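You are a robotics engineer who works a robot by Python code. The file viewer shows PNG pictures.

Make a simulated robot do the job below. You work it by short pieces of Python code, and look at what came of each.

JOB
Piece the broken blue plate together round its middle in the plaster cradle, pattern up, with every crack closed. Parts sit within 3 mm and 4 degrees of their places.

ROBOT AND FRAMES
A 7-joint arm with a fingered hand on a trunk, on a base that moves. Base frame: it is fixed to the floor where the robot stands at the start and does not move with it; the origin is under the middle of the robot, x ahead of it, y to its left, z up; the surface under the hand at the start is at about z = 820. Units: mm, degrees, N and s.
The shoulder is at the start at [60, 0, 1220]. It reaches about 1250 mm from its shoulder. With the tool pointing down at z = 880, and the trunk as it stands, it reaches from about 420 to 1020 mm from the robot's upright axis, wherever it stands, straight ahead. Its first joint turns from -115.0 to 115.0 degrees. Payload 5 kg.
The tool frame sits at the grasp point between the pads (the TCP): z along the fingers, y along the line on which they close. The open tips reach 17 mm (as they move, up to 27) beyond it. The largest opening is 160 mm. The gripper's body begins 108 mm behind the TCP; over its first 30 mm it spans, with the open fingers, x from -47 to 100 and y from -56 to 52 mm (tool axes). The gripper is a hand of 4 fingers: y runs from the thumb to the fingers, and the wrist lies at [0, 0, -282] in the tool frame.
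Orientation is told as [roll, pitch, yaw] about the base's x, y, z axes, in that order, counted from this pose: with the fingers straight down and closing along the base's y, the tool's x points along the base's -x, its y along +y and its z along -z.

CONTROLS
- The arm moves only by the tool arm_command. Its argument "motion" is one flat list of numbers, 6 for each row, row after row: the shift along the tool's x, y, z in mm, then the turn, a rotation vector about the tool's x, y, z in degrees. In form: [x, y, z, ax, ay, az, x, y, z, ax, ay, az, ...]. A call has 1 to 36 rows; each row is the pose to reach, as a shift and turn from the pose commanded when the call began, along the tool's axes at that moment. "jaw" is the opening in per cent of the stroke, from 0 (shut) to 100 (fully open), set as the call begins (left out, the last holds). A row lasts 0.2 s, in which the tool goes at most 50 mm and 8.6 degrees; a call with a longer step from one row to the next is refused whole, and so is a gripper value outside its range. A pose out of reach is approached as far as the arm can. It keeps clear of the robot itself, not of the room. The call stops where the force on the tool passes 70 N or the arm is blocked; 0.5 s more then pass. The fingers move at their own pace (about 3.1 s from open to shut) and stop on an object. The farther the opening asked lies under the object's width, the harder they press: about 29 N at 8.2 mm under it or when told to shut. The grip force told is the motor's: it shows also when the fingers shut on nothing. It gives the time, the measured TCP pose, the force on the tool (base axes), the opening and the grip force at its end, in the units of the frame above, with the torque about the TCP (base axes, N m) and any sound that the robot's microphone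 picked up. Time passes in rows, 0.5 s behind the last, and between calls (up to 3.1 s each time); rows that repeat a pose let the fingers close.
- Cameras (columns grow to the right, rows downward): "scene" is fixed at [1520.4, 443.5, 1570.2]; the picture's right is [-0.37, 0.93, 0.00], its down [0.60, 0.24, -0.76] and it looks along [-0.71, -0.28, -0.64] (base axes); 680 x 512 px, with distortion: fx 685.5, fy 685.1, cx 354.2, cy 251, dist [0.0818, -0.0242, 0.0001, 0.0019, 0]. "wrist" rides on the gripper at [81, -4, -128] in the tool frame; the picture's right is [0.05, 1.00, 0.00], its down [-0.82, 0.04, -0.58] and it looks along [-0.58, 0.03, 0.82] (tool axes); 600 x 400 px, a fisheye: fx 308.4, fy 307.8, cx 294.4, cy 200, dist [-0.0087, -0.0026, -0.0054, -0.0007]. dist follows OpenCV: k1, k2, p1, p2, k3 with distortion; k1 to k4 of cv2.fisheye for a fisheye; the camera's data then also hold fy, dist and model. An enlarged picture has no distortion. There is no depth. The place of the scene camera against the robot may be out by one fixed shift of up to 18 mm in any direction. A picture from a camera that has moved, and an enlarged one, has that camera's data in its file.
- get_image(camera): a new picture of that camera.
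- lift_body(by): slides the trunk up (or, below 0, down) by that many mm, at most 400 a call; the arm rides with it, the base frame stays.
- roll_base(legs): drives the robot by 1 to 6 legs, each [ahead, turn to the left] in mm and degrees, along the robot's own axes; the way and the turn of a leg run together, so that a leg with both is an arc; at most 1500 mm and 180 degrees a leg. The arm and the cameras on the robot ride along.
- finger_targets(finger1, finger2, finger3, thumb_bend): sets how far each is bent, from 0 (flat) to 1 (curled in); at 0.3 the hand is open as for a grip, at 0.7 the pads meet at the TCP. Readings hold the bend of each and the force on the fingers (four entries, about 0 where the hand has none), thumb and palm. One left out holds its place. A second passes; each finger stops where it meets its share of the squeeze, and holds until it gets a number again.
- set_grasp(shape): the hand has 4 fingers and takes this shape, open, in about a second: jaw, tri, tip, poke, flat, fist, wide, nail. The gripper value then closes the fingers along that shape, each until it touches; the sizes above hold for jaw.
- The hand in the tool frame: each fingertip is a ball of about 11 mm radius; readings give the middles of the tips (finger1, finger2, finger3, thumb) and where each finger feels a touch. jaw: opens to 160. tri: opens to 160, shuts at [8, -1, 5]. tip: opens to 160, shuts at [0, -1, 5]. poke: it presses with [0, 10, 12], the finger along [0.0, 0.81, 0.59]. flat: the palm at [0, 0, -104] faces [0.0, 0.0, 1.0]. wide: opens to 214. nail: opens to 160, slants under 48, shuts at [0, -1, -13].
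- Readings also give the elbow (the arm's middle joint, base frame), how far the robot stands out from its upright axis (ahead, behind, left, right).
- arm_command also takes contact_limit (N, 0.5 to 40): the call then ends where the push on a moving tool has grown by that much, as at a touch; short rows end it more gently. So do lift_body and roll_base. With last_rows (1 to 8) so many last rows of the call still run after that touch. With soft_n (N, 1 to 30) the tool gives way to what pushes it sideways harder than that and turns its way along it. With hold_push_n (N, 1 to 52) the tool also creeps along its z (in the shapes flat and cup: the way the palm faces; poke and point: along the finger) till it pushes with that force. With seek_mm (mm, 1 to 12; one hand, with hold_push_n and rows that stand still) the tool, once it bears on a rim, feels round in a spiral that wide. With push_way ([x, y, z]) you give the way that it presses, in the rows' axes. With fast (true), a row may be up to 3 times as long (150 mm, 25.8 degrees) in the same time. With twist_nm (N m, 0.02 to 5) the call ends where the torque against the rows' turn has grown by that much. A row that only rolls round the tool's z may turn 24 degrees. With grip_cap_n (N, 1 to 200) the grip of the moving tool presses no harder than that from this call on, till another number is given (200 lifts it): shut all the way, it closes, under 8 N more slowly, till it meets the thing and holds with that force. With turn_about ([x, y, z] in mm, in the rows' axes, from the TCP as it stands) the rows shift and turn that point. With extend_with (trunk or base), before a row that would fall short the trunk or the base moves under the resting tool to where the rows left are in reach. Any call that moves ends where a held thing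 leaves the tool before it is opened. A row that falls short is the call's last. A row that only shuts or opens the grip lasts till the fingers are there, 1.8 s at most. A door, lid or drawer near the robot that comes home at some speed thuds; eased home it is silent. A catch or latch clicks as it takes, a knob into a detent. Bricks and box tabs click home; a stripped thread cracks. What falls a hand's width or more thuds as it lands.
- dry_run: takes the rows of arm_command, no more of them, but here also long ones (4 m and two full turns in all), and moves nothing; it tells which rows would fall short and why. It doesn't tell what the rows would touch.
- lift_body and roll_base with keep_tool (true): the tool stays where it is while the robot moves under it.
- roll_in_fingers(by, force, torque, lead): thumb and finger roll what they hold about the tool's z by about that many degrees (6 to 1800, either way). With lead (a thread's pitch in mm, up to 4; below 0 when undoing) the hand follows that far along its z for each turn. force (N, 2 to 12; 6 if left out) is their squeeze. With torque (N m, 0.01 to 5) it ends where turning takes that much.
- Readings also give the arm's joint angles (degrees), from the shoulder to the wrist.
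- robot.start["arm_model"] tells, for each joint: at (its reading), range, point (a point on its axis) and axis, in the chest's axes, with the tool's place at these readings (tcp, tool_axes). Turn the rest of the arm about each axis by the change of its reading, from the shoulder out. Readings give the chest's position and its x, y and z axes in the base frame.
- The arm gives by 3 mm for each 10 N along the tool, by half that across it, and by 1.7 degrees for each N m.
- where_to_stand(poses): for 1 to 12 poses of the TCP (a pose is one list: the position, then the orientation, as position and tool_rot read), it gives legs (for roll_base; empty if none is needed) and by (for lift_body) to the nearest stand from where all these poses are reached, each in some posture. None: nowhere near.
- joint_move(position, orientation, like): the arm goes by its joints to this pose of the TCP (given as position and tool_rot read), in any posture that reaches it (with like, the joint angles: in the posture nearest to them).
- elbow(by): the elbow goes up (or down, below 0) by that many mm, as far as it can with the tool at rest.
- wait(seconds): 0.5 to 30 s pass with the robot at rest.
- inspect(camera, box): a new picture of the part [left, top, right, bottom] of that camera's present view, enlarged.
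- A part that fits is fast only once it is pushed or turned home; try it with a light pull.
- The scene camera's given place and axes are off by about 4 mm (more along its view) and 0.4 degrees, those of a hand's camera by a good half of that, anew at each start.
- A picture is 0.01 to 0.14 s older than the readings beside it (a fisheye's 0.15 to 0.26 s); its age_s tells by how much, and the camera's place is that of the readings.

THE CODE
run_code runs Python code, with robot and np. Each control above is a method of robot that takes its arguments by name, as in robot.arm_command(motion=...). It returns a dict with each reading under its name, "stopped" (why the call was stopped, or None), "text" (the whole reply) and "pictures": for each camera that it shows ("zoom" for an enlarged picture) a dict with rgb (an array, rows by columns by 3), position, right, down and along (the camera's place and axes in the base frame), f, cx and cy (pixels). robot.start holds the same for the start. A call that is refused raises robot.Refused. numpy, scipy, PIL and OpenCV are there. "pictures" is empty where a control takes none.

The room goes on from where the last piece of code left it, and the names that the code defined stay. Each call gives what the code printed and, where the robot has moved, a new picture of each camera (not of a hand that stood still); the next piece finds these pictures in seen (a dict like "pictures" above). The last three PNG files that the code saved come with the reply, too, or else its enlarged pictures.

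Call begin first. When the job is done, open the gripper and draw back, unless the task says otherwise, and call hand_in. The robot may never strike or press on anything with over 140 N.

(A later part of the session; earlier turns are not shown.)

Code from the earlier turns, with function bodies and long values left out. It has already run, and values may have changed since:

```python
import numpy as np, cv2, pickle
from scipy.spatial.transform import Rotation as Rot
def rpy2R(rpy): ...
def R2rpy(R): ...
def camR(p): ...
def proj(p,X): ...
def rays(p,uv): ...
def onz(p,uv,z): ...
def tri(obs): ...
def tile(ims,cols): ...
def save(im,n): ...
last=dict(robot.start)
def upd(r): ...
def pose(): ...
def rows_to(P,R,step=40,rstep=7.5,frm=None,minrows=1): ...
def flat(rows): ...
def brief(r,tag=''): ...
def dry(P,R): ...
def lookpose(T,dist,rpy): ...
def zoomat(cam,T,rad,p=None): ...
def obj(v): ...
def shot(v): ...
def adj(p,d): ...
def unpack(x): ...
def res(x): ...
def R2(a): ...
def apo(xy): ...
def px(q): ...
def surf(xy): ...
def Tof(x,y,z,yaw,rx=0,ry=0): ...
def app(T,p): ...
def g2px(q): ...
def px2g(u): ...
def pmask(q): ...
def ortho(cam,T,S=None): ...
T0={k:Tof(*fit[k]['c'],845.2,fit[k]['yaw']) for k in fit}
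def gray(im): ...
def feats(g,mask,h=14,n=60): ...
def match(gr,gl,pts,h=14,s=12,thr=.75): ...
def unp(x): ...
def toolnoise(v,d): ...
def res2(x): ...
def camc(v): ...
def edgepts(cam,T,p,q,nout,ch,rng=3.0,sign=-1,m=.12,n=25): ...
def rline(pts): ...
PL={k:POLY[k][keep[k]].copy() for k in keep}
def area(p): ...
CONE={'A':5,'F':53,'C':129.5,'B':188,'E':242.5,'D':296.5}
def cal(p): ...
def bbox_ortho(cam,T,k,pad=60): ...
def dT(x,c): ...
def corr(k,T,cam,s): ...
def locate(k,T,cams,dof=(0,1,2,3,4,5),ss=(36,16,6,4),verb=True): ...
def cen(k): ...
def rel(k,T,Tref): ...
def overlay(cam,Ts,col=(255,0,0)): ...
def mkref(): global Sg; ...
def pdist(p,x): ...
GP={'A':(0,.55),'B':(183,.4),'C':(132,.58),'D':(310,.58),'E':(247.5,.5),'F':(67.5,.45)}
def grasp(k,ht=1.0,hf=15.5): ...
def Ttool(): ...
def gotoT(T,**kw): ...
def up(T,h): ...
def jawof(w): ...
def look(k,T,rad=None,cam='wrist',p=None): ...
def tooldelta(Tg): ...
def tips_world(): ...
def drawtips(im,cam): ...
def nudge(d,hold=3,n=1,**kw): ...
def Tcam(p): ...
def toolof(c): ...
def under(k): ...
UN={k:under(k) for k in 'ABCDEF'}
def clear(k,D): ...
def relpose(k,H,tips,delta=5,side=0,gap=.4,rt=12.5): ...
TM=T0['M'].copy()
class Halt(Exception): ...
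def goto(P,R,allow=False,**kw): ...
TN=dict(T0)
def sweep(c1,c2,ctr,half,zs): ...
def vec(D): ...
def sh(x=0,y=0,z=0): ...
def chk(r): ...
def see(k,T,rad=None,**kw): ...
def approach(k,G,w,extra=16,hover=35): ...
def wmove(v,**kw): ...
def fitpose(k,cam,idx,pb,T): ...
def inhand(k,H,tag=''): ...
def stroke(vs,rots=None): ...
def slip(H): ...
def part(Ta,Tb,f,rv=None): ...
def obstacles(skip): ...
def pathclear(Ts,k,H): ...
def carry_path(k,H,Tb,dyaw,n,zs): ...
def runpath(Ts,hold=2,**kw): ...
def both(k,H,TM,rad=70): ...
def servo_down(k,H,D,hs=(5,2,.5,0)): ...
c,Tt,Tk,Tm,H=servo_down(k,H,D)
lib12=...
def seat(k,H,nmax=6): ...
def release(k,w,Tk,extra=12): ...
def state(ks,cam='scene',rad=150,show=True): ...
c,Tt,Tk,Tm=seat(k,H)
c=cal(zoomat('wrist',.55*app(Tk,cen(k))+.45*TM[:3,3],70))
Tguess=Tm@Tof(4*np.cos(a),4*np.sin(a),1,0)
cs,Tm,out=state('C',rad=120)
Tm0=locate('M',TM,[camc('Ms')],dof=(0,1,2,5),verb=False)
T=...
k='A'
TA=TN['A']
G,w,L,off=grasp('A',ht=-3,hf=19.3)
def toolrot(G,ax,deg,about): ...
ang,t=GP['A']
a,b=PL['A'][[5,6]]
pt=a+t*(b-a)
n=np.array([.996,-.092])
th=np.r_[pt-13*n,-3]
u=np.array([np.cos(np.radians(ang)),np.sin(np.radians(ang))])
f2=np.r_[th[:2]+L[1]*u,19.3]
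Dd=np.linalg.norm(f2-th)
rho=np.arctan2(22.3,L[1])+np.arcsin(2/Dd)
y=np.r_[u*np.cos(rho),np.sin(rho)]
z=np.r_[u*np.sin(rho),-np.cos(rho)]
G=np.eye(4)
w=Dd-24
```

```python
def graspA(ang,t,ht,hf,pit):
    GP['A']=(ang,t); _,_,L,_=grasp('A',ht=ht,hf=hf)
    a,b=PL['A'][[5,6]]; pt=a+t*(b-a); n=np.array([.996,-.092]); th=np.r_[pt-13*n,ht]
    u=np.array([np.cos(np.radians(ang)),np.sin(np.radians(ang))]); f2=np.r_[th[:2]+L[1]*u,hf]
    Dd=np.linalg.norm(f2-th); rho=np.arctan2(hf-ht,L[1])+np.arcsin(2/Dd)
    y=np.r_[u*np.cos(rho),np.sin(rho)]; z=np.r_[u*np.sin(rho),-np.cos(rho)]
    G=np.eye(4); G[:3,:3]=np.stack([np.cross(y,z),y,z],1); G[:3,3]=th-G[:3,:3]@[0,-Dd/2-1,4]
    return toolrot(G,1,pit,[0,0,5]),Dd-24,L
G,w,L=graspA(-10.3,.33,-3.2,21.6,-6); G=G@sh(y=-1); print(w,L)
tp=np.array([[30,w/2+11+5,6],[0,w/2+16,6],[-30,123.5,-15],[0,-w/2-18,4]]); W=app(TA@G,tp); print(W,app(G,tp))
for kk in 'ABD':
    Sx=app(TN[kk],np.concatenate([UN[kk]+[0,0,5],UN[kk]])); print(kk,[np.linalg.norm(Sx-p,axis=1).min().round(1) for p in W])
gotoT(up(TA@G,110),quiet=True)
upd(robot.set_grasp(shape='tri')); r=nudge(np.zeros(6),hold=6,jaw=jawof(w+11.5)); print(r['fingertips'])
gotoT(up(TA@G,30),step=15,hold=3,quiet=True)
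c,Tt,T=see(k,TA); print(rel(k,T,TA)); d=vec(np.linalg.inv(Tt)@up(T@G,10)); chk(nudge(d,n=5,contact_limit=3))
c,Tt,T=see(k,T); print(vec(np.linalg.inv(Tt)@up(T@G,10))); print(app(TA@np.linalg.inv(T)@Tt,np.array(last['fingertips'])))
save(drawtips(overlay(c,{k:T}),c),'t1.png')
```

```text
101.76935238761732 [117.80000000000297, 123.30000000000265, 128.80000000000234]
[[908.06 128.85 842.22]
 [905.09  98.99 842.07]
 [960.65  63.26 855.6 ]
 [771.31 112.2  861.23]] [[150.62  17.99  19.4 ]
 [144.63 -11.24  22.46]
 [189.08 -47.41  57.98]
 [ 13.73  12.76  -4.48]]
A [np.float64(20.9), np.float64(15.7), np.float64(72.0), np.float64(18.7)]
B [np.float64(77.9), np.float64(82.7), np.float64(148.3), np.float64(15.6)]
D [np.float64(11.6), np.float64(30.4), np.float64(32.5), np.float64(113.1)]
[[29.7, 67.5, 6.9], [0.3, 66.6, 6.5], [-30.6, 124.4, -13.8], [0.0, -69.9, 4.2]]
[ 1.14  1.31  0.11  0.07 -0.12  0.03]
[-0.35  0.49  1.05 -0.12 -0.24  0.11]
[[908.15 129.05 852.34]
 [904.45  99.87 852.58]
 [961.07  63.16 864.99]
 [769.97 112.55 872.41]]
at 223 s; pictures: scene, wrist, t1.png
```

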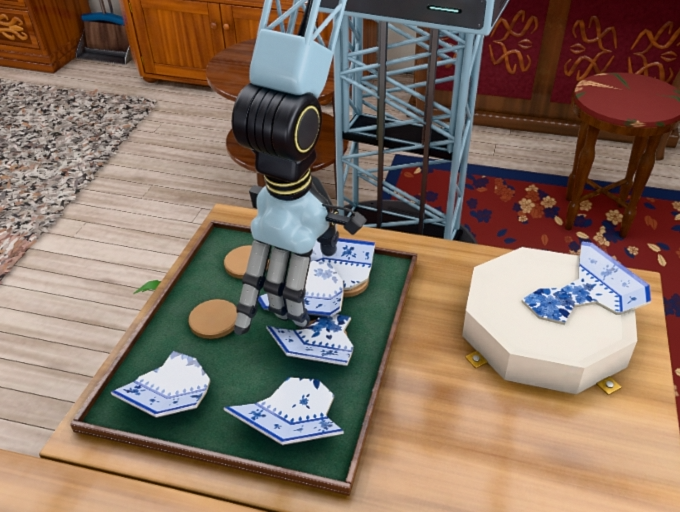

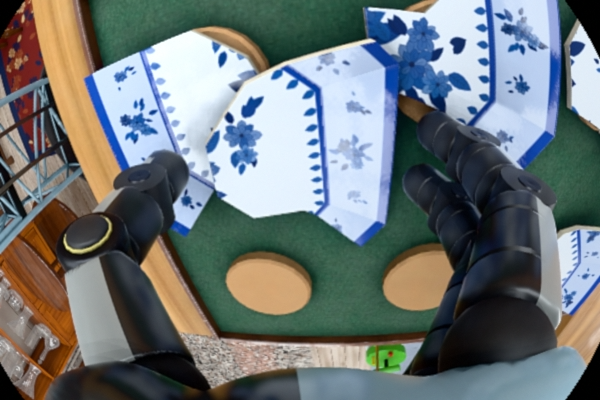

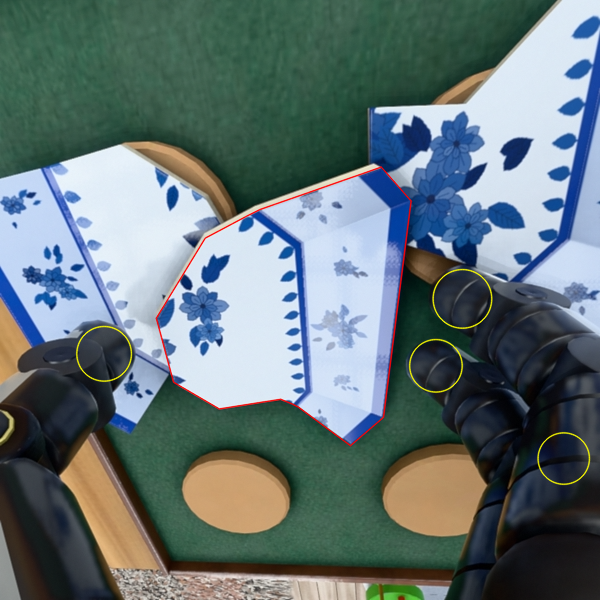

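```python
def wortho(cam,ctr,half,z,res=.25):
    g=np.arange(-half,half,res); xx,yy=np.meshgrid(g+ctr[0],g+ctr[1],indexing='ij')
    uv=proj(cam,np.stack([xx,yy,np.full_like(xx,z)],-1).reshape(-1,3)).reshape(xx.shape+(2,)).astype(np.float32)
    im=cv2.remap(cam['rgb'],uv[...,0],uv[...,1],cv2.INTER_CUBIC)
    for v in range(int(np.ceil((ctr[0]-half)/10))*10,int(ctr[0]+half),10):
        i=int((v-ctr[0]+half)/res); im[i,::4]=(255,255,0); cv2.putText(im,str(v),(0,i),0,.35,(255,0,0),1)
    for v in range(int(np.ceil((ctr[1]-half)/10))*10,int(ctr[1]+half),10):
        i=int((v-ctr[1]+half)/res); im[::4,i]=(255,255,0); cv2.putText(im,str(v),(i,10),0,.35,(255,0,0),1)
    return im
save(tile([wortho(camc('D0'),[910,165],55,840.2),wortho(c,[910,150],55,840.2),wortho(c,[870,0],110,840.2,.5)],3),'t1.png')
```

```text
at 223 s; pictures: t1.png
```

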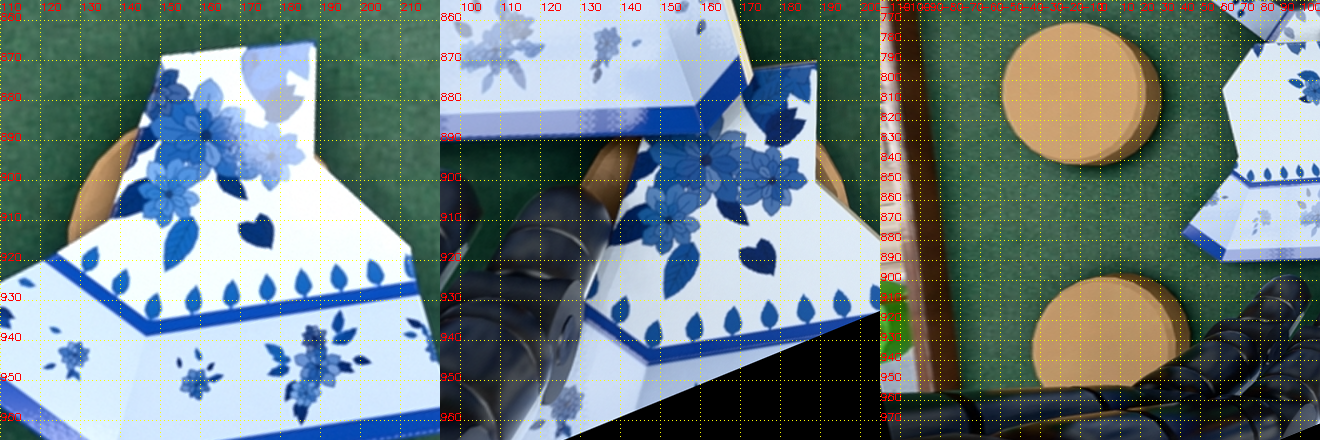

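```python
G,w,L=graspA(-16,.37,-3.0,22.6,-4); G=G@sh(y=-1.5); print(w,L)
tp=np.array([[30,w/2+11+4,6.3],[0,w/2+15,6.3],[-30,123.5,-15],[0,-w/2-17,4]]); W=app(TA@G,tp); print(W,app(G,tp))
print('to stand D',np.hypot(W[:,0]-916,W[:,1]-163)-36,'to stand C',np.hypot(W[:,0]-934,W[:,1]-7)-36)
for kk in 'ABD':
    Sx=app(TN[kk],np.concatenate([UN[kk]+[0,0,5],UN[kk]])); print(kk,[np.linalg.norm(Sx-p,axis=1).min().round(1) for p in W])
chk(wmove([0,0,12],n=2,hold=0))
c,Tt,T=see(k,T); d=vec(np.linalg.inv(Tt)@up(T@G,20)); chk(nudge(d,n=4,hold=5,jaw=jawof(w+9.5)))
c,Tt,T=see(k,T); d=vec(np.linalg.inv(Tt)@up(T@G,8)); chk(nudge(d,n=4,contact_limit=3))
c,Tt,T=see(k,T); print(vec(np.linalg.inv(Tt)@up(T@G,8))); print(last['fingertips']); print(app(TA@np.linalg.inv(T)@Tt,np.array(last['fingertips'])))
save(drawtips(overlay(c,{k:T}),c),'t1.png')
```

```text
104.86834366903543 [117.70000000000297, 126.30000000000248, 134.800000000002]
[[910.52 114.3  840.71]
 [904.65  84.88 840.54]
 [956.05  43.95 853.95]
 [771.92 111.24 861.2 ]] [[151.83   3.28  20.8 ]
 [143.15 -25.37  22.85]
 [183.16 -66.43  57.64]
 [ 14.2   11.78  -4.18]]
to stand D [ 13.01  42.94  89.61 117.1 ] to stand C [ 73.84  47.23   7.03 156.71]
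A [np.float64(22.3), np.float64(14.5), np.float64(68.1), np.float64(18.2)]
B [np.float64(82.7), np.float64(88.0), np.float64(151.9), np.float64(15.6)]
D [np.float64(17.7), np.float64(39.1), np.float64(49.2), np.float64(112.9)]
[ 0.3  -0.1  -1.78 -0.02  0.   -0.07]
[[29.7, 67.5, 6.9], [0.3, 66.6, 6.5], [-30.6, 124.4, -13.8], [-0.6, -70.2, 3.7]]
[[910.25 113.67 846.3 ]
 [903.64  85.01 846.65]
 [956.37  42.84 858.81]
 [770.91 110.63 867.84]]
at 227 s; pictures: scene, wrist, t1.png
```

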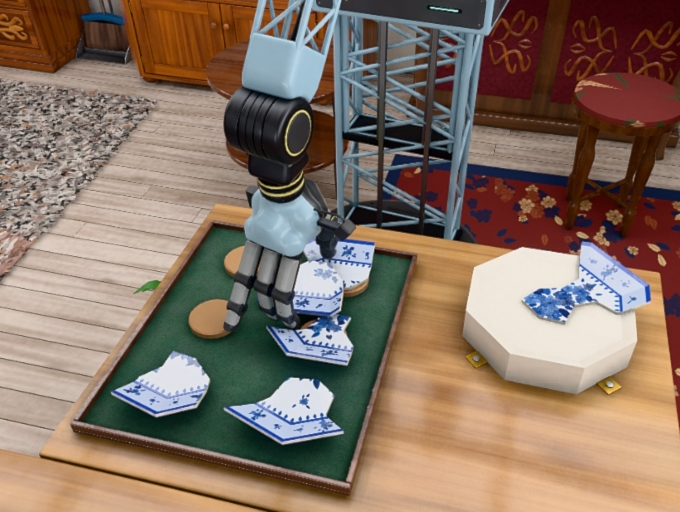

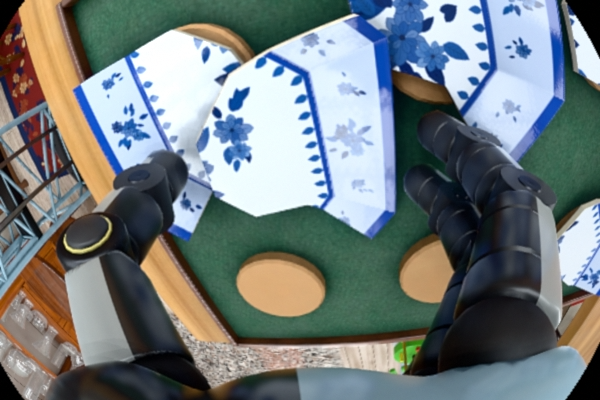

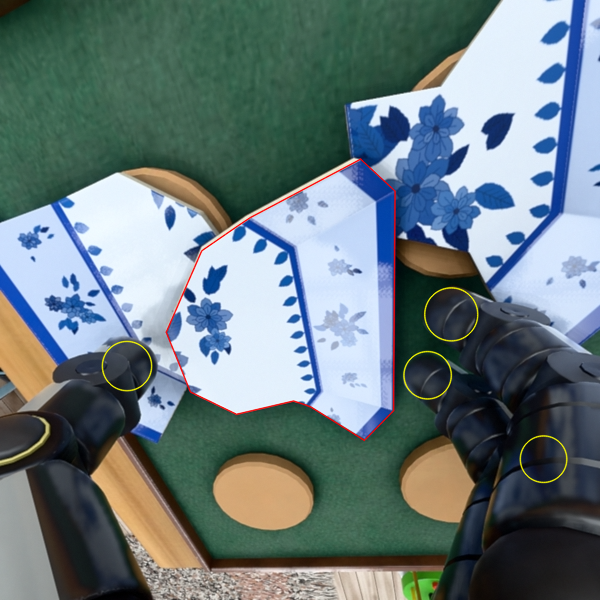

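```python
def tipsrel(T,Tt): return app(np.linalg.inv(T)@Tt,np.array(last['fingertips']))
d=vec(np.linalg.inv(Tt)@up(T@G,2)); r=chk(nudge(d,n=4,hold=3))
for i in range(6):
    c,Tt,T=see(k,T,ss=(8,4)); tp=tipsrel(T,Tt); print('h',tp[:,2],'z',app(TA,tp)[:,2],r['finger forces'],r.get('mean force'),r.get('touch'))
    if max(r['finger forces'])>.35 or r['mean force'][2]>.7: break
    r=wmove([0,0,-.8],hold=4)
print(tp); save(drawtips(overlay(c,{k:T}),c),'t1.png')
```

```text
h [22.91 25.12 59.32 -1.18] z [842.88 843.26 855.39 864.58] [0.1, 0.0, 0.0, 0.1, 0.2, 0.0] [-0.07, 0.05, -0.26] None
h [21.84 24.06 58.24 -2.21] z [841.7  842.08 854.19 863.43] [0.0, 0.0, 0.0, 0.0, 0.0, 0.1] [0.11, -0.28, 0.43] None
h [21.88 24.09 58.28 -2.19] z [841.74 842.12 854.24 863.46] [0.1, 0.0, 0.1, 0.0, 0.0, 0.0] [0.06, -0.24, 0.06] None
h [21.83 24.03 58.21 -2.28] z [841.37 841.73 853.85 863.05] [0.0, 0.0, 0.1, 0.1, 0.0, 0.1] [-0.04, 0.3, -0.34] None
h [21.9  24.1  58.3  -2.26] z [841.45 841.81 853.94 863.07] [0.0, 0.0, 0.0, 0.0, 0.0, 0.0] [0.02, -0.25, 0.08] None
h [20.42 22.61 56.8  -3.78] z [839.93 840.28 852.4  861.51] [0.1, 0.0, 0.1, 0.1, 0.0, 0.0] [0.15, -0.04, -0.24] None
[[153.21   3.29  20.42]
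 [143.76 -24.48  22.61]
 [185.28 -67.07  56.8 ]
 [ 14.55  12.04  -3.78]]
at 235 s; pictures: scene, wrist, t1.png
```

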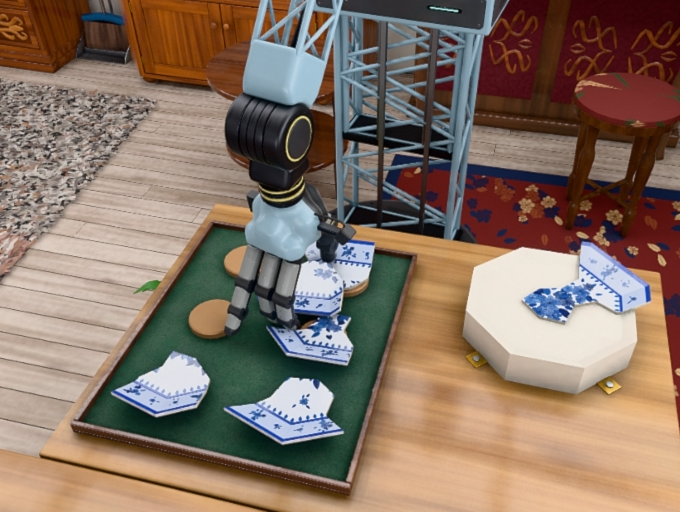

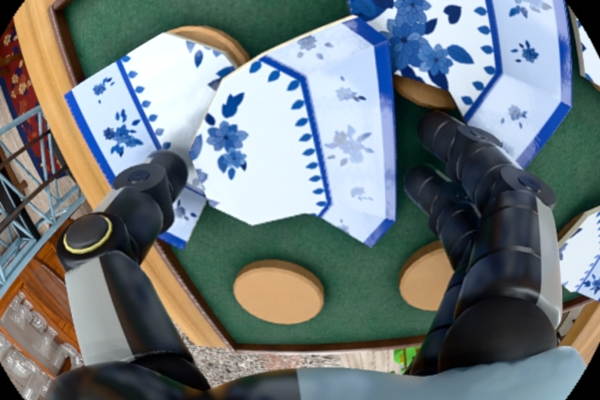

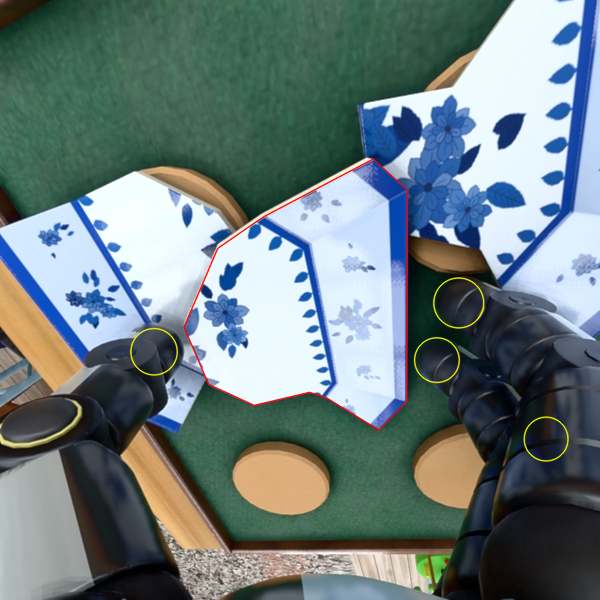

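```python
r=wmove([0,0,-.8],hold=4); c,Tt,T=see(k,T,ss=(8,4)); tp=tipsrel(T,Tt); print('h',tp[:,2],'z',app(TA,tp)[:,2],r['finger forces'],r.get('mean force'),r.get('touch'))
H=np.linalg.inv(Tt)@T
r=nudge(np.zeros(6),hold=14,jaw=jawof(w-22),grip_cap_n=6.5); brief(r); print(r.get('touch'),r['fingertips'],r['mean force'])
c,H1=inhand(k,H,'closed')
save(drawtips(c['rgb'].copy(),c),'t1.png')
hh=app(np.linalg.inv(H1),np.array(last['fingertips']))[:,2]
if hh[3]<-1 and hh[1]<23.5:
    chk(wmove([0,0,4],n=4,hold=2)); c,H=inhand(k,H1,'lifted'); print(last.get('touch'),last['mean force'])
```

```text
h [19.07 21.27 55.48 -5.07] z [838.72 839.08 851.21 860.35] [0.0, 0.0, 0.0, 0.0, 0.0, 0.0] [0.05, -0.11, 0.07] None
 pos [841.7, 98.9, 856.2] rot [-7.8, 0.2, -101.4] F [0.9, -0.1, 0.0] w 94.2 gf 6.1 ff [0.5, 5.2, 0.0, 0.0, 5.7, 0.1]  
[[27.1, 44.4, 5.0], [-2.2, 51.4, 8.2], None, [1.9, -51.8, 6.8]] [[30.2, 52.7, 7.3], [-0.2, 60.3, 5.9], [-30.1, 103.2, 2.2], [0.1, -61.9, 3.7]] [0.26, -0.02, 0.32]
closed t 239.8 d_thumb [ 0.98 -0.66 -0.09] d_fing [-1.16 -0.69  0.32] roll 0.11 h [15.7 21.  36.1 -3.3] ff [0.5, 5.2, 0.0, 0.0, 5.7] w 94.2 ty [-61.9, 3.7]
lifted t 241.1 d_thumb [0.11 0.02 0.23] d_fing [0.05 0.02 0.35] roll -0.7 h [16.4 21.3 36.1 -3. ] ff [0.6, 4.8, 0.1, 0.0, 5.3] w 94.2 ty [-61.9, 3.7]
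[[28.1, 43.6, 5.6], [-1.5, 53.0, 7.5], None, [1.4, -51.6, 6.9]] [-0.07, -0.12, -1.56]
at 241 s; pictures: scene, wrist, t1.png
```

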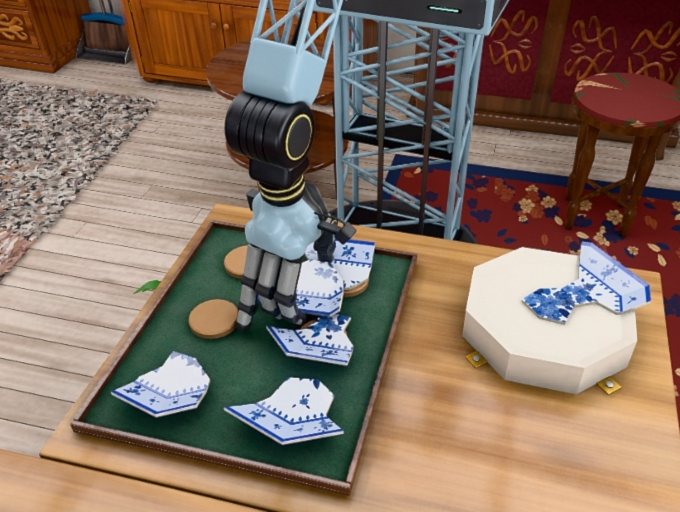

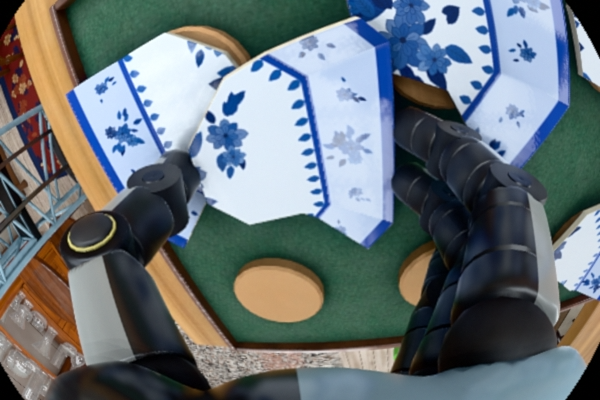

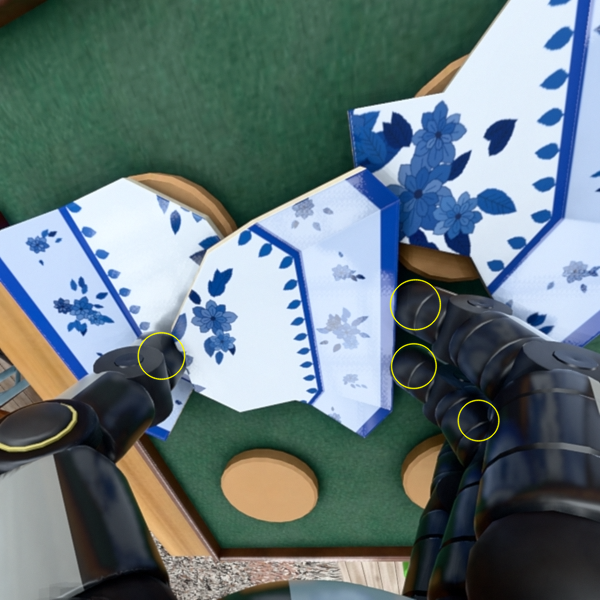

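```python
chk(wmove([0,0,-3.5],n=4,hold=3)); c,H=inhand(k,H1,'down'); print(last['mean force'])
r=nudge(np.zeros(6),hold=10,jaw=jawof(w-34),grip_cap_n=6.5); brief(r); print(r.get('touch'),r['fingertips'],r['mean force'])
c,H1=inhand(k,H,'closed more')
save(drawtips(c['rgb'].copy(),c),'t1.png')
```

```text
down t 242.6 d_thumb [ 0.05 -0.15 -0.08] d_fing [-0.13 -0.15 -0.24] roll 0.07 h [15.4 20.7 35.8 -3.3] ff [0.3, 5.1, 0.0, 0.0, 6.0] w 93.9 ty [-61.9, 3.7]
[-0.31, -0.38, 1.79]
 pos [842.1, 99.0, 856.1] rot [-7.8, 0.2, -101.4] F [-0.1, -1.2, 1.7] w 93.9 gf 6.9 ff [0.3, 5.1, 0.0, 0.1, 6.0, 0.0]  
[[28.8, 43.5, 5.1], [-2.3, 51.8, 8.6], None, [1.7, -51.8, 6.5]] [[30.2, 52.7, 7.3], [-0.2, 60.3, 5.9], [-30.1, 103.2, 2.2], [0.1, -61.9, 3.7]] [-0.2, -0.06, 1.72]
closed more t 245.0 d_thumb [-0.03  0.04  0.02] d_fing [-0.01  0.04 -0.03] roll -0.01 h [15.4 20.7 35.7 -3.3] ff [0.3, 5.1, 0.0, 0.1, 6.0] w 93.9 ty [-61.9, 3.7]
at 245 s; pictures: scene, wrist, t1.png
```

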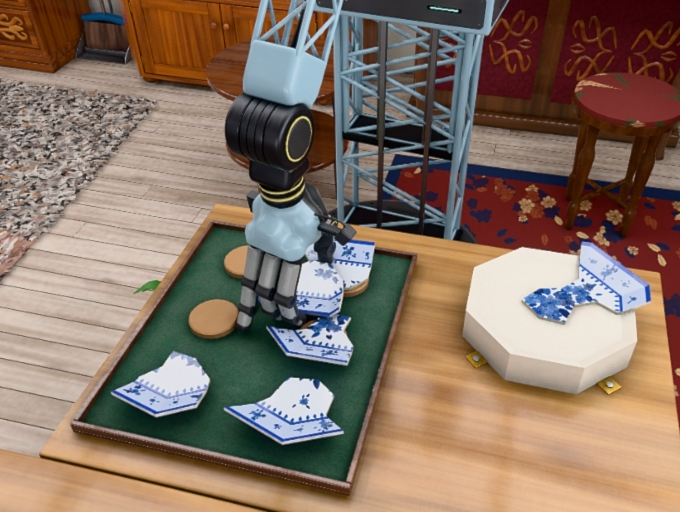

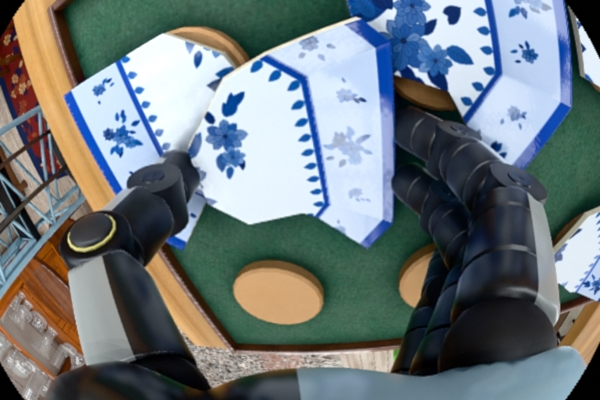

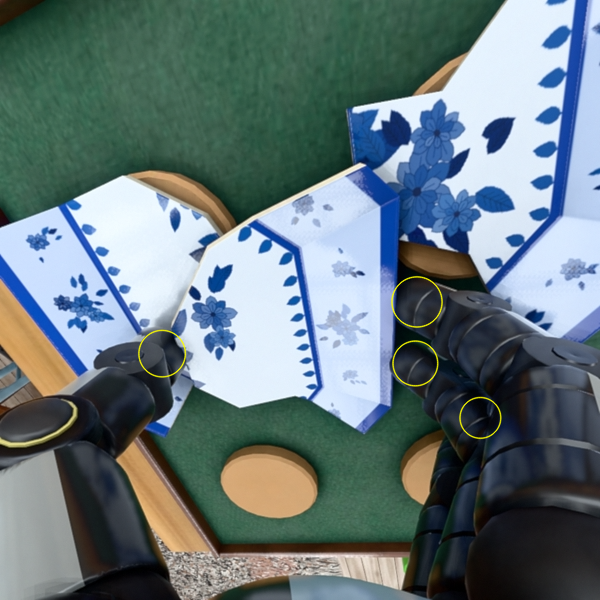

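```python
print(last['bend'])
r=upd(robot.finger_targets(finger1=.502)); brief(r); print(r.get('touch'),r['fingertips'],r['bend'])
c,H2=inhand(k,H1,'f1')
save(drawtips(c['rgb'].copy(),c)[::2,::2],'t1.png')
```

```text
[0.49, 0.45, 0.18, 0.46]
 pos [842.2, 99.0, 856.0] rot [-7.8, 0.2, -101.4] F [0.1, -0.7, 0.6] w 103.3 gf 5.6 ff [2.2, 3.7, 0.1, 0.1, 6.0, 0.0]  
[[28.0, 43.7, 5.5], [-1.7, 52.2, 6.9], None, [2.2, -51.4, 6.1]] [[29.9, 52.2, 6.7], [-0.2, 60.3, 5.9], [-30.1, 103.2, 2.2], [0.1, -61.9, 3.7]] [0.49, 0.45, 0.18, 0.46]
f1 t 245.9 d_thumb [-0.06 -0.14 -0.03] d_fing [ 0.05 -0.14 -0.06] roll 0.01 h [15.9 20.7 35.7 -3.3] ff [2.2, 3.7, 0.1, 0.1, 6.0] w 103.3 ty [-61.9, 3.7]
at 246 s; pictures: scene, wrist, t1.png
```

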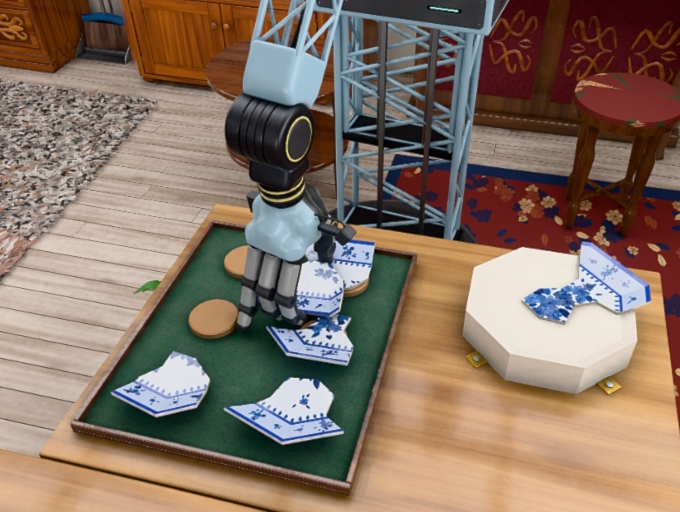

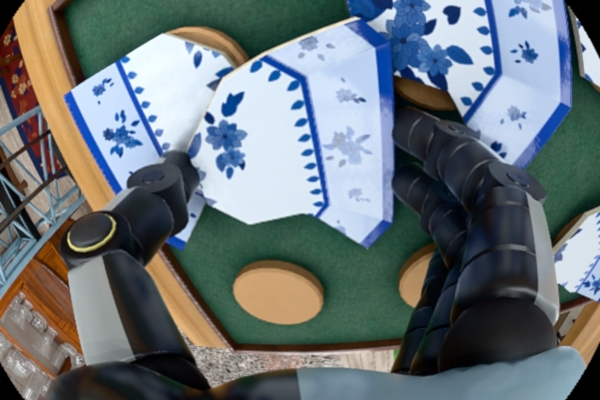

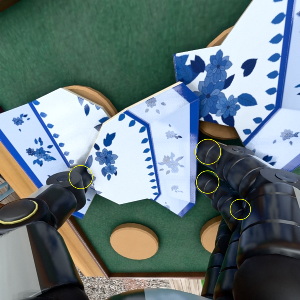

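```python
H1=H2
chk(wmove([0,0,6],n=4,hold=2)); c,H=inhand(k,H1,'lifted'); print(last['mean force'])
assert slip(H)<1.5
Tpark=T0['A'].copy(); Tpark[:3,3]+=[-2,0,0]
Tmid=Tpark.copy(); Tmid[:3,3]+=[40,105,20]
Ta=Ttool(); Tb=Tmid@np.linalg.inv(H); Tc=up(Tpark,20)@np.linalg.inv(H); Tc2=Tc.copy(); Tc2[0,3]+=25; Tc2[1,3]+=25
Ts=[part(Ta,Tb,f) for f in np.linspace(0,1,9)[1:]]; print(pathclear(Ts,k,H).round(0))
Ts2=[part(Tb,Tc2,f) for f in np.linspace(0,1,8)[1:]]+[part(Tc2,Tc,f) for f in (.35,.7,.9,1)]; print(pathclear(Ts2,k,H).round(0))
print([app(T,last['fingertips'][3]).round(0) for T in Ts[-1:]+Ts2[::2]])
runpath(Ts,hold=0); c,H=inhand(k,H1,'levelled')
assert slip(H)<2.5
runpath(Ts2,hold=1); c,H=inhand(k,H1,'over stand')
save(c['rgb'],'t1.png')
```

```text
lifted t 247.4 d_thumb [-0.02  0.08  0.56] d_fing [0.07 0.08 0.5 ] roll 0.5 h [16.1 21.1 36.3 -2.7] ff [2.2, 3.3, 0.0, 0.0, 5.4] w 103.3 ty [-61.9, 3.7]
[0.45, 0.16, -1.02]
[-10.  -7.  -3.  -0.   3.   4.   4.   4.]
[3. 3. 3. 3. 3. 3. 3. 3. 3. 3. 3.]
[array([792.,  93., 862.]), array([790.,  81., 862.]), array([786.,  59., 862.]), array([781.,  36., 862.]), array([777.,  13., 862.]), array([760.,  -5., 862.]), array([752., -12., 862.])]
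levelled t 250.1 d_thumb [ 0.12 -0.03  0.74] d_fing [-0.03 -0.03  0.97] roll 1.06 h [16.3 21.7 37.2 -2.6] ff [2.4, 2.8, 0.1, 0.0, 5.4] w 103.3 ty [-61.9, 3.7]
over stand t 252.7 d_thumb [0.09 0.   0.9 ] d_fing [-0.05  0.    0.93] roll 1.18 h [16.2 21.6 37.1 -2.4] ff [2.4, 3.0, 0.1, 0.1, 5.4] w 103.2 ty [-61.9, 3.7]
at 253 s; pictures: scene, wrist, t1.png
```

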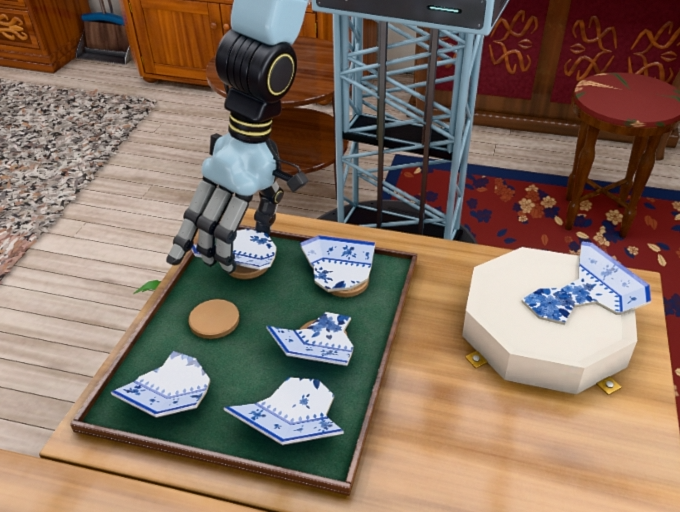

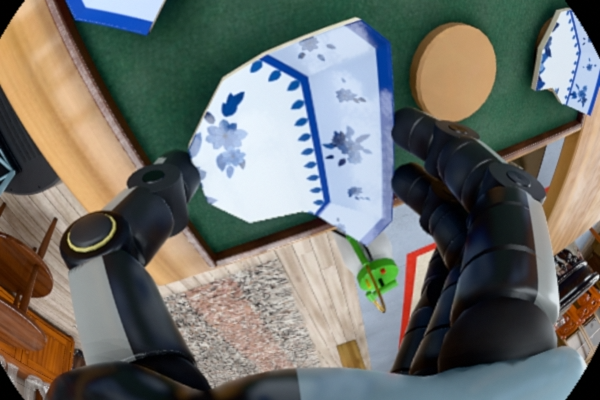

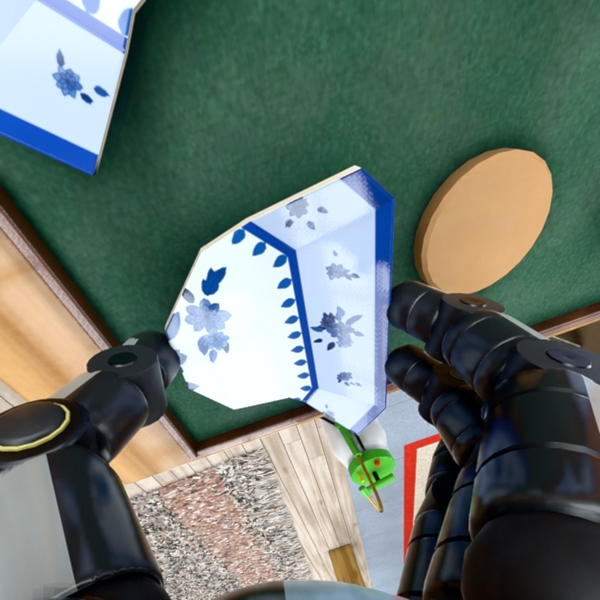

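```python
for h in (4,1.2):
    c,Tt,T=see(k,Ttool()@H,ss=(12,6,4)); H=np.linalg.inv(Tt)@T
    d=vec(np.linalg.inv(Tt)@up(Tpark,h)@np.linalg.inv(H)); r=chk(nudge(d,n=5 if h>2 else 2,hold=4)); print(r['mean force'],r['position'])
for i in range(5):
    if r['mean force'][2]>-.3: break
    r=chk(wmove([0,0,-.8],hold=5)); print(r['mean force'],r['position'],r['touch'])
r=nudge(np.zeros(6),hold=6,jaw=jawof(w+16)); brief(r)
chk(wmove([0,0,10],n=3,hold=0)); gotoT(up(Ttool(),70),quiet=True)
upd(robot.set_grasp(shape='jaw'))
GP['A']=(0,.55); TN['A']=Tpark
gotoT(Tof(850,30,1000,0)@np.block([[rpy2R([5,0,-90]),np.zeros((3,1))],[np.zeros((1,3)),1]]),hold=3,quiet=True)
for kk in 'ABD':
    c,Tt,T=see(kk,TN[kk]); print(kk,rel(kk,T,TN[kk])); TN[kk]=T
save(c['rgb'][::3,::3],'t1.png')
```

```text
[0.13, -0.24, -1.37] [810.7, -24.0, 863.5]
[0.22, -0.06, -1.39] [811.1, -22.8, 862.1]
[-0.09, 0.1, -1.13] [811.9, -21.3, 860.2] [[28.3, 44.1, 5.1], [-2.0, 52.4, 9.4], None, [2.0, -52.0, 7.2]]
[0.11, 0.0, -1.0] [811.9, -21.3, 860.2] [[27.7, 44.0, 4.4], [-2.6, 51.6, 8.5], None, [1.7, -52.3, 6.7]]
[-0.29, 1.11, 1.77] [811.2, -21.8, 860.8] [[28.5, 43.9, 4.5], [-2.0, 52.6, 8.8], None, [3.6, -60.0, 9.7]]
 pos [812.8, -22.6, 860.9] rot [11.7, -6.0, -102.2] F [4.4, 0.4, 5.7] w 122.0 gf 0.0 ff [0.1, 0.0, 0.0, 0.0, 7.8, 0.0]  
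A [ 2.47 -0.57  1.25 -0.04  0.05 -0.06]
B [ 0.3   0.71  1.15  0.31  0.16 -0.09]
D [ 0.09 -0.64  0.85  0.01  0.07  0.07]
at 267 s; pictures: scene, wrist, t1.png
```

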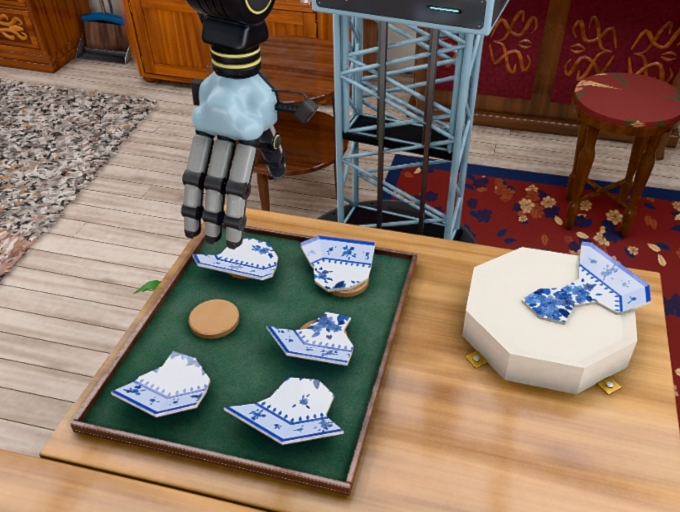

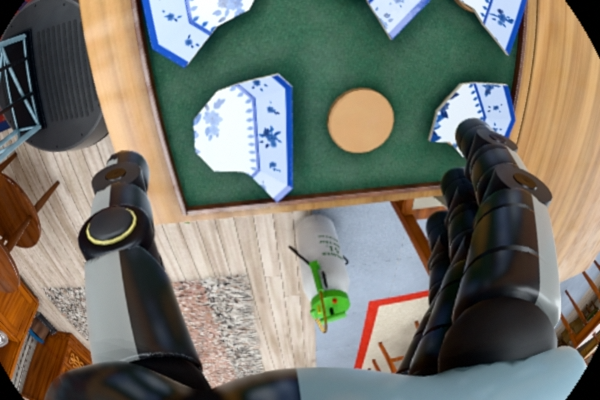

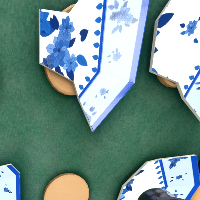

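```python
for kk in 'ABDEF':
    cs_=look(kk,TN[kk],cam='scene'); T=locate(kk,TN[kk],[cs_],verb=False); TN[kk]=T; print(kk,app(T,cen(kk)),'orig',app(T0[kk],cen(kk)),Rot.from_matrix(T[:3,:3]).as_euler('xyz',degrees=True))
def wo2(cam,kk,ctr):
    im=wortho(cam,ctr,55,840.2); p=app(TN[kk],surf(PL[kk])); u=np.stack([(p[:,1]-ctr[1]+55)*4,(p[:,0]-ctr[0]+55)*4],1)
    cv2.polylines(im,[u.astype(np.int32)],True,(255,0,255),1); return im
save(tile([wo2(look('B',TN['B'],cam='scene'),'B',[795,140]),wo2(camc('E1'),'E',[1050,10]),wo2(camc('F1'),'F',[1030,180])],3),'t1.png')
```

```text
A [818.18 -15.3  843.71] orig [819.56 -14.99 844.75] [-0.05 -0.03  3.45]
B [770.97 129.16 845.69] orig [772.67 129.82 845.15] [-0.03 -0.    9.76]
D [933.91 164.17 845.55] orig [928.39 163.43 845.44] [-0.06  0.02 54.06]
E [1075.06   14.94  843.95] orig [1075.49   15.34  844.53] [ -0.11   0.08 127.39]
F [1055.62  182.04  846.08] orig [1055.45  181.97  845.8 ] [  0.12  -0.02 -57.01]
at 267 s; pictures: t1.png
```

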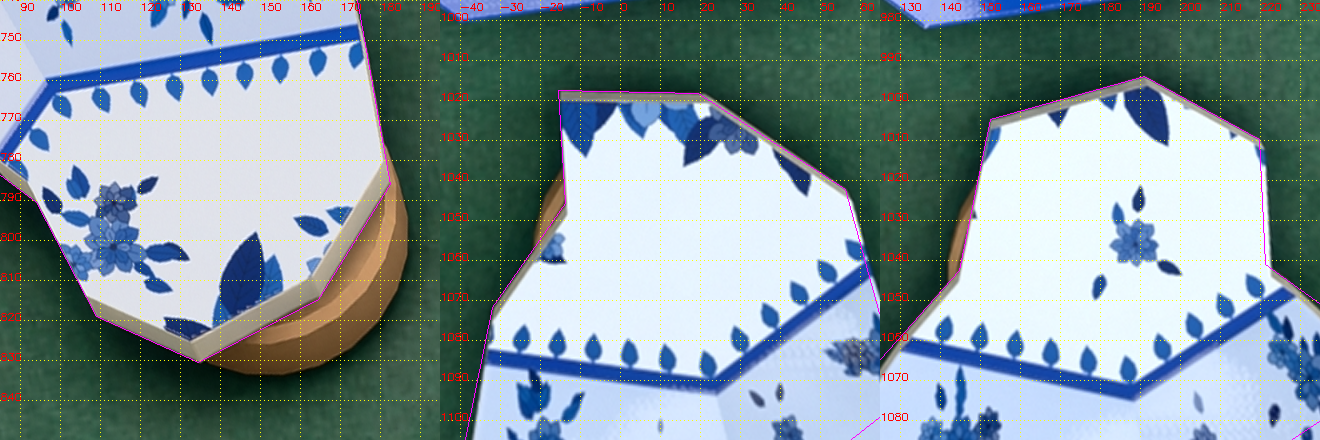

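```python
k='B'; GP['B']=(186.5,.36)
G,w,L,off=grasp(k,ht=-1,hf=15); print(w,L,off)
gotoT(Tof(800,100,980,0)@np.block([[rpy2R([7,0,10]),np.zeros((3,1))],[np.zeros((1,3)),1]]),quiet=True)
Gp=G@sh(y=-2.5)
c,Tt,T=approach(k,Gp,w,extra=13); print(last['joint angles']); print(tipsrel(T,Tt))
Tb=T
u=-(T@Gp)[:3,1].copy(); u[2]=0; u/=np.linalg.norm(u)
for i in range(4):
    r=chk(wmove(u*(5 if i==0 else 2),n=4 if i==0 else 2,hold=2)); c,Tt,T=see(k,T,ss=(24,6,4)); cs_=look(k,TN[k],cam='scene'); Ts_=locate(k,TN[k],[cs_],verb=False)
    mv=rel(k,Ts_,TN[k]); print(mv,r['finger forces'],r['mean force'])
    if mv[0]<-4.2: break
save(tile([drawtips(overlay(c,{k:T}),c),cs_['rgb']],2),'t1.png')
```

```text
104.10312252244526 [127.10000000000244, 123.70000000000263, 120.30000000000283] 3.1483642313564815
to go [ 0.07 -1.08  7.85  0.11  0.14  0.3 ]
err [-0.62  0.62  0.34  0.04 -0.27 -0.29] tips [15.93 15.63 15.02 -3.49] [0.1, 0.0, 0.0, 0.1, 0.1, 0.0]
[9.4, 52.7, 29.8, 104.1, -37.6, 42.5, -153.0]
[[-143.71  -44.16   15.93]
 [-146.57  -15.4    15.63]
 [-149.56   14.95   15.02]
 [  -9.04    0.87   -3.49]]
[-0.42 -0.04  0.03 -0.05  0.02  0.41] [0.4, 0.0, 0.0, 0.0, 0.0, 0.0] [-0.52, -0.31, 0.25]
[-1.85 -0.24  0.12 -0.04  0.03  1.58] [0.4, 0.1, 0.1, 0.0, 0.0, 0.1] [-0.34, 0.01, -0.34]
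[-3.5  -0.55  0.05 -0.04 -0.    2.86] [0.3, 0.0, 0.0, 0.0, 0.0, 0.0] [-0.53, -0.27, 0.19]
[-4.6  -0.64 -0.28 -0.03 -0.01  4.16] [0.4, 0.1, 0.0, 0.0, 0.0, 0.0] [-0.38, 0.14, -0.1]
at 283 s; pictures: scene, wrist, t1.png
```

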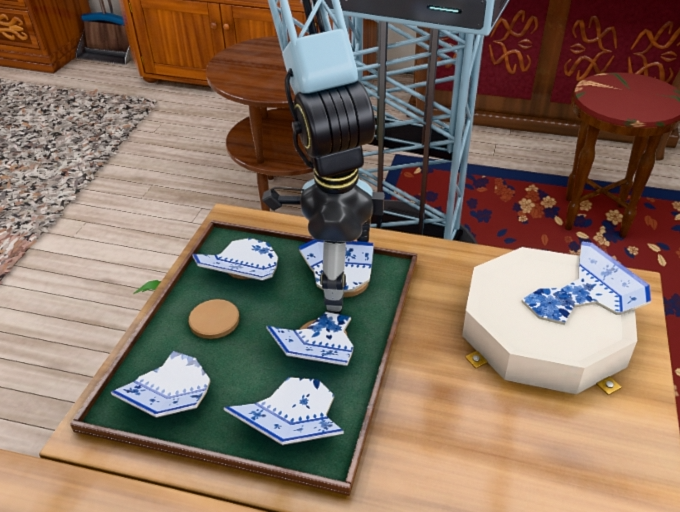

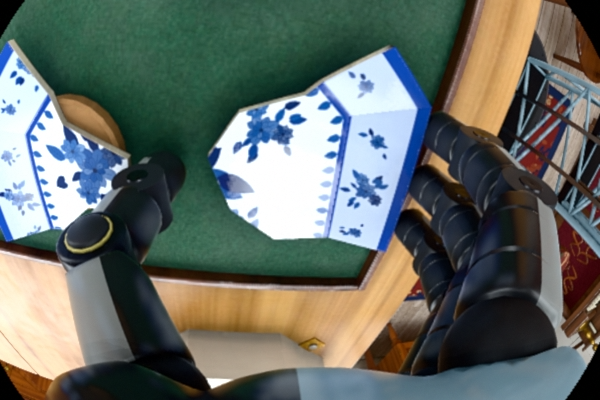

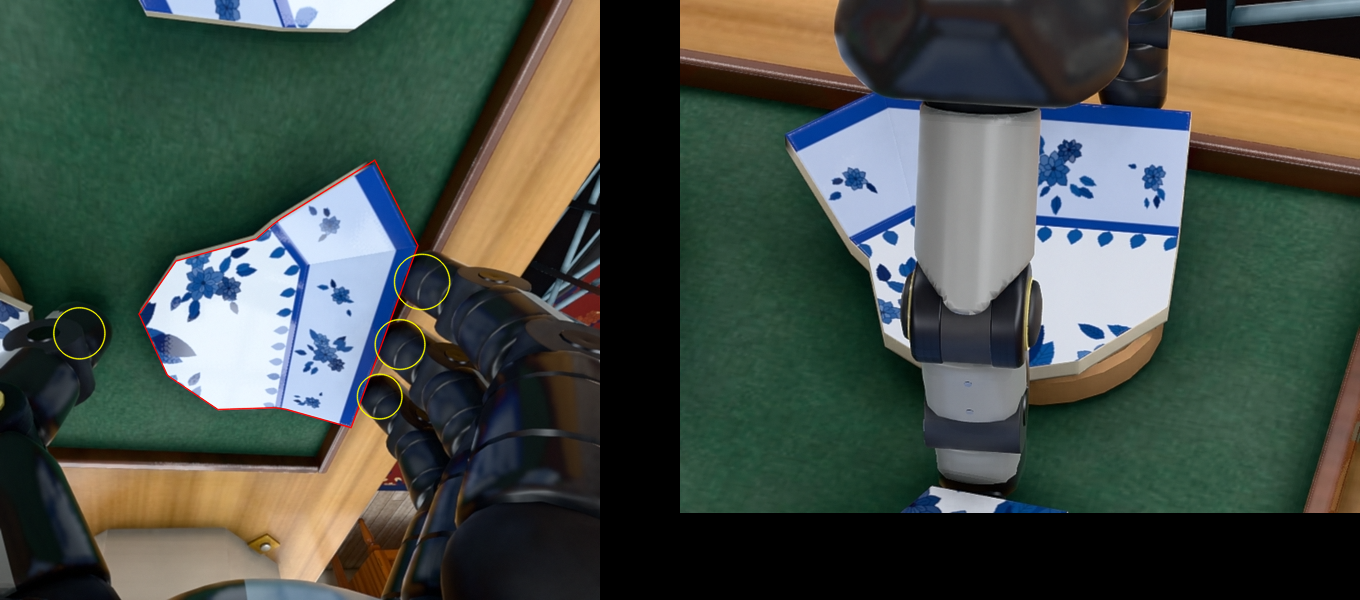

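```python
lib13=r'''
def fine(k,T,G,n=3):
    for it in range(n):
        c,Tt,T=see(k,T,ss=(16,6,4)); d=vec(np.linalg.inv(Tt)@T@G); tp=tipsrel(T,Tt)
        print('err',d,'h',tp[:,2],last['finger forces'])
        if abs(d[2])<.5 and np.abs(d[:2]).max()<1.3 and np.abs(d[3:]).max()<.7: break
        if it<n-1: chk(nudge(d,n=max(1,int(np.linalg.norm(d[:3])/3))))
    return c,Tt,T
def deepen(k,T,goal=-3.1):
    for i in range(4):
        c,Tt,T=see(k,T,ss=(8,4)); tp=tipsrel(T,Tt); print('deepen h',tp[:,2],last['finger forces'])
        if last['finger forces'][4]>2.5: wmove([0,0,.6],hold=4); continue
        if tp[3,2]<goal or last['finger forces'][4]>.3: break
        chk(wmove([0,0,-.6],hold=4))
    return c,Tt,T
def grip(k,T,Tt,w,cap=7,under=30):
    H=np.linalg.inv(Tt)@T
    r=nudge(np.zeros(6),hold=14,jaw=jawof(w-under),grip_cap_n=cap); print(r.get('touch'),r['fingertips'],r['mean force'])
    return inhand(k,H,'closed')
def shaketest(k,H):
    global H1
    H1=H
    chk(wmove([0,0,5],n=3,hold=1)); c,H=inhand(k,H1,'lifted')
    if slip(H)>2: raise Halt('slip')
    H1=H
    stroke([[0,6,0],[0,-6,0],[0,6,0],[0,-6,0],[0,0,0]],[[0,0,a] for a in (2,-2,0,2,0)]); c,H=inhand(k,H1,'shaken')
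    if slip(H)>.8: raise Halt('slip')
    return c,H
'''
open('lib13.py','w').write(lib13); exec(lib13)
TN[k]=Ts_
G,w,L,off=grasp(k,ht=-2.2,hf=15); G=G@sh(y=3)
chk(wmove([0,0,1.5]))
c,Tt,T=fine(k,T,G); c,Tt,T=deepen(k,T)
c,H=grip(k,T,Tt,w); print(last['joint angles'])
save(drawtips(c['rgb'].copy(),c),'t1.png')
c,H=shaketest(k,H)
```

```text
err [-0.85 12.27  3.53 -0.59  0.42 -4.89] h [17.49 17.24 16.64 -1.63] [0.0, 0.1, 0.1, 0.0, 0.1, 0.0]
err [-0.64 -0.54 -0.07  0.03  0.02  0.23] h [16.16 16.22 15.79 -4.17] [0.0, 0.0, 0.0, 0.1, 0.0, 0.1]
deepen h [16.18 16.24 15.82 -4.2 ] [0.0, 0.0, 0.0, 0.1, 0.0, 0.1]
[[30.6, 49.9, 5.7], [0.8, 46.7, 4.8], [-28.9, 42.7, 5.2], [1.7, -54.6, 6.5]] [[30.4, 58.8, 6.3], [-0.4, 54.6, 6.4], [-30.0, 51.7, 6.1], [-0.2, -63.8, 3.8]] [-0.15, 0.09, 0.0]
closed t 288.9 d_thumb [-0.08  1.21 -0.12] d_fing [ 0.22  1.21 -0.11] roll 0.08 h [14.2 13.5 13.5 -1.7] ff [3.2, 2.7, 1.2, 0.0, 7.0] w 93.3 ty [-63.8, 3.8]
[9.8, 53.3, 30.8, 103.9, -39.0, 43.6, -156.9]
lifted t 290.5 d_thumb [ 0.03 -0.08  0.09] d_fing [ 0.   -0.08  0.07] roll 0.26 h [14.2 13.6 13.7 -1.6] ff [3.0, 2.7, 1.1, 0.1, 7.0] w 93.3 ty [-63.8, 3.8]
shaken t 292.1 d_thumb [-0.02 -0.05  0.02] d_fing [-0.03 -0.05  0.03] roll 0.01 h [14.2 13.7 13.7 -1.6] ff [3.2, 2.7, 1.2, 0.1, 7.0] w 93.3 ty [-63.8, 3.8]
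at 292 s; pictures: scene, wrist, t1.png
```

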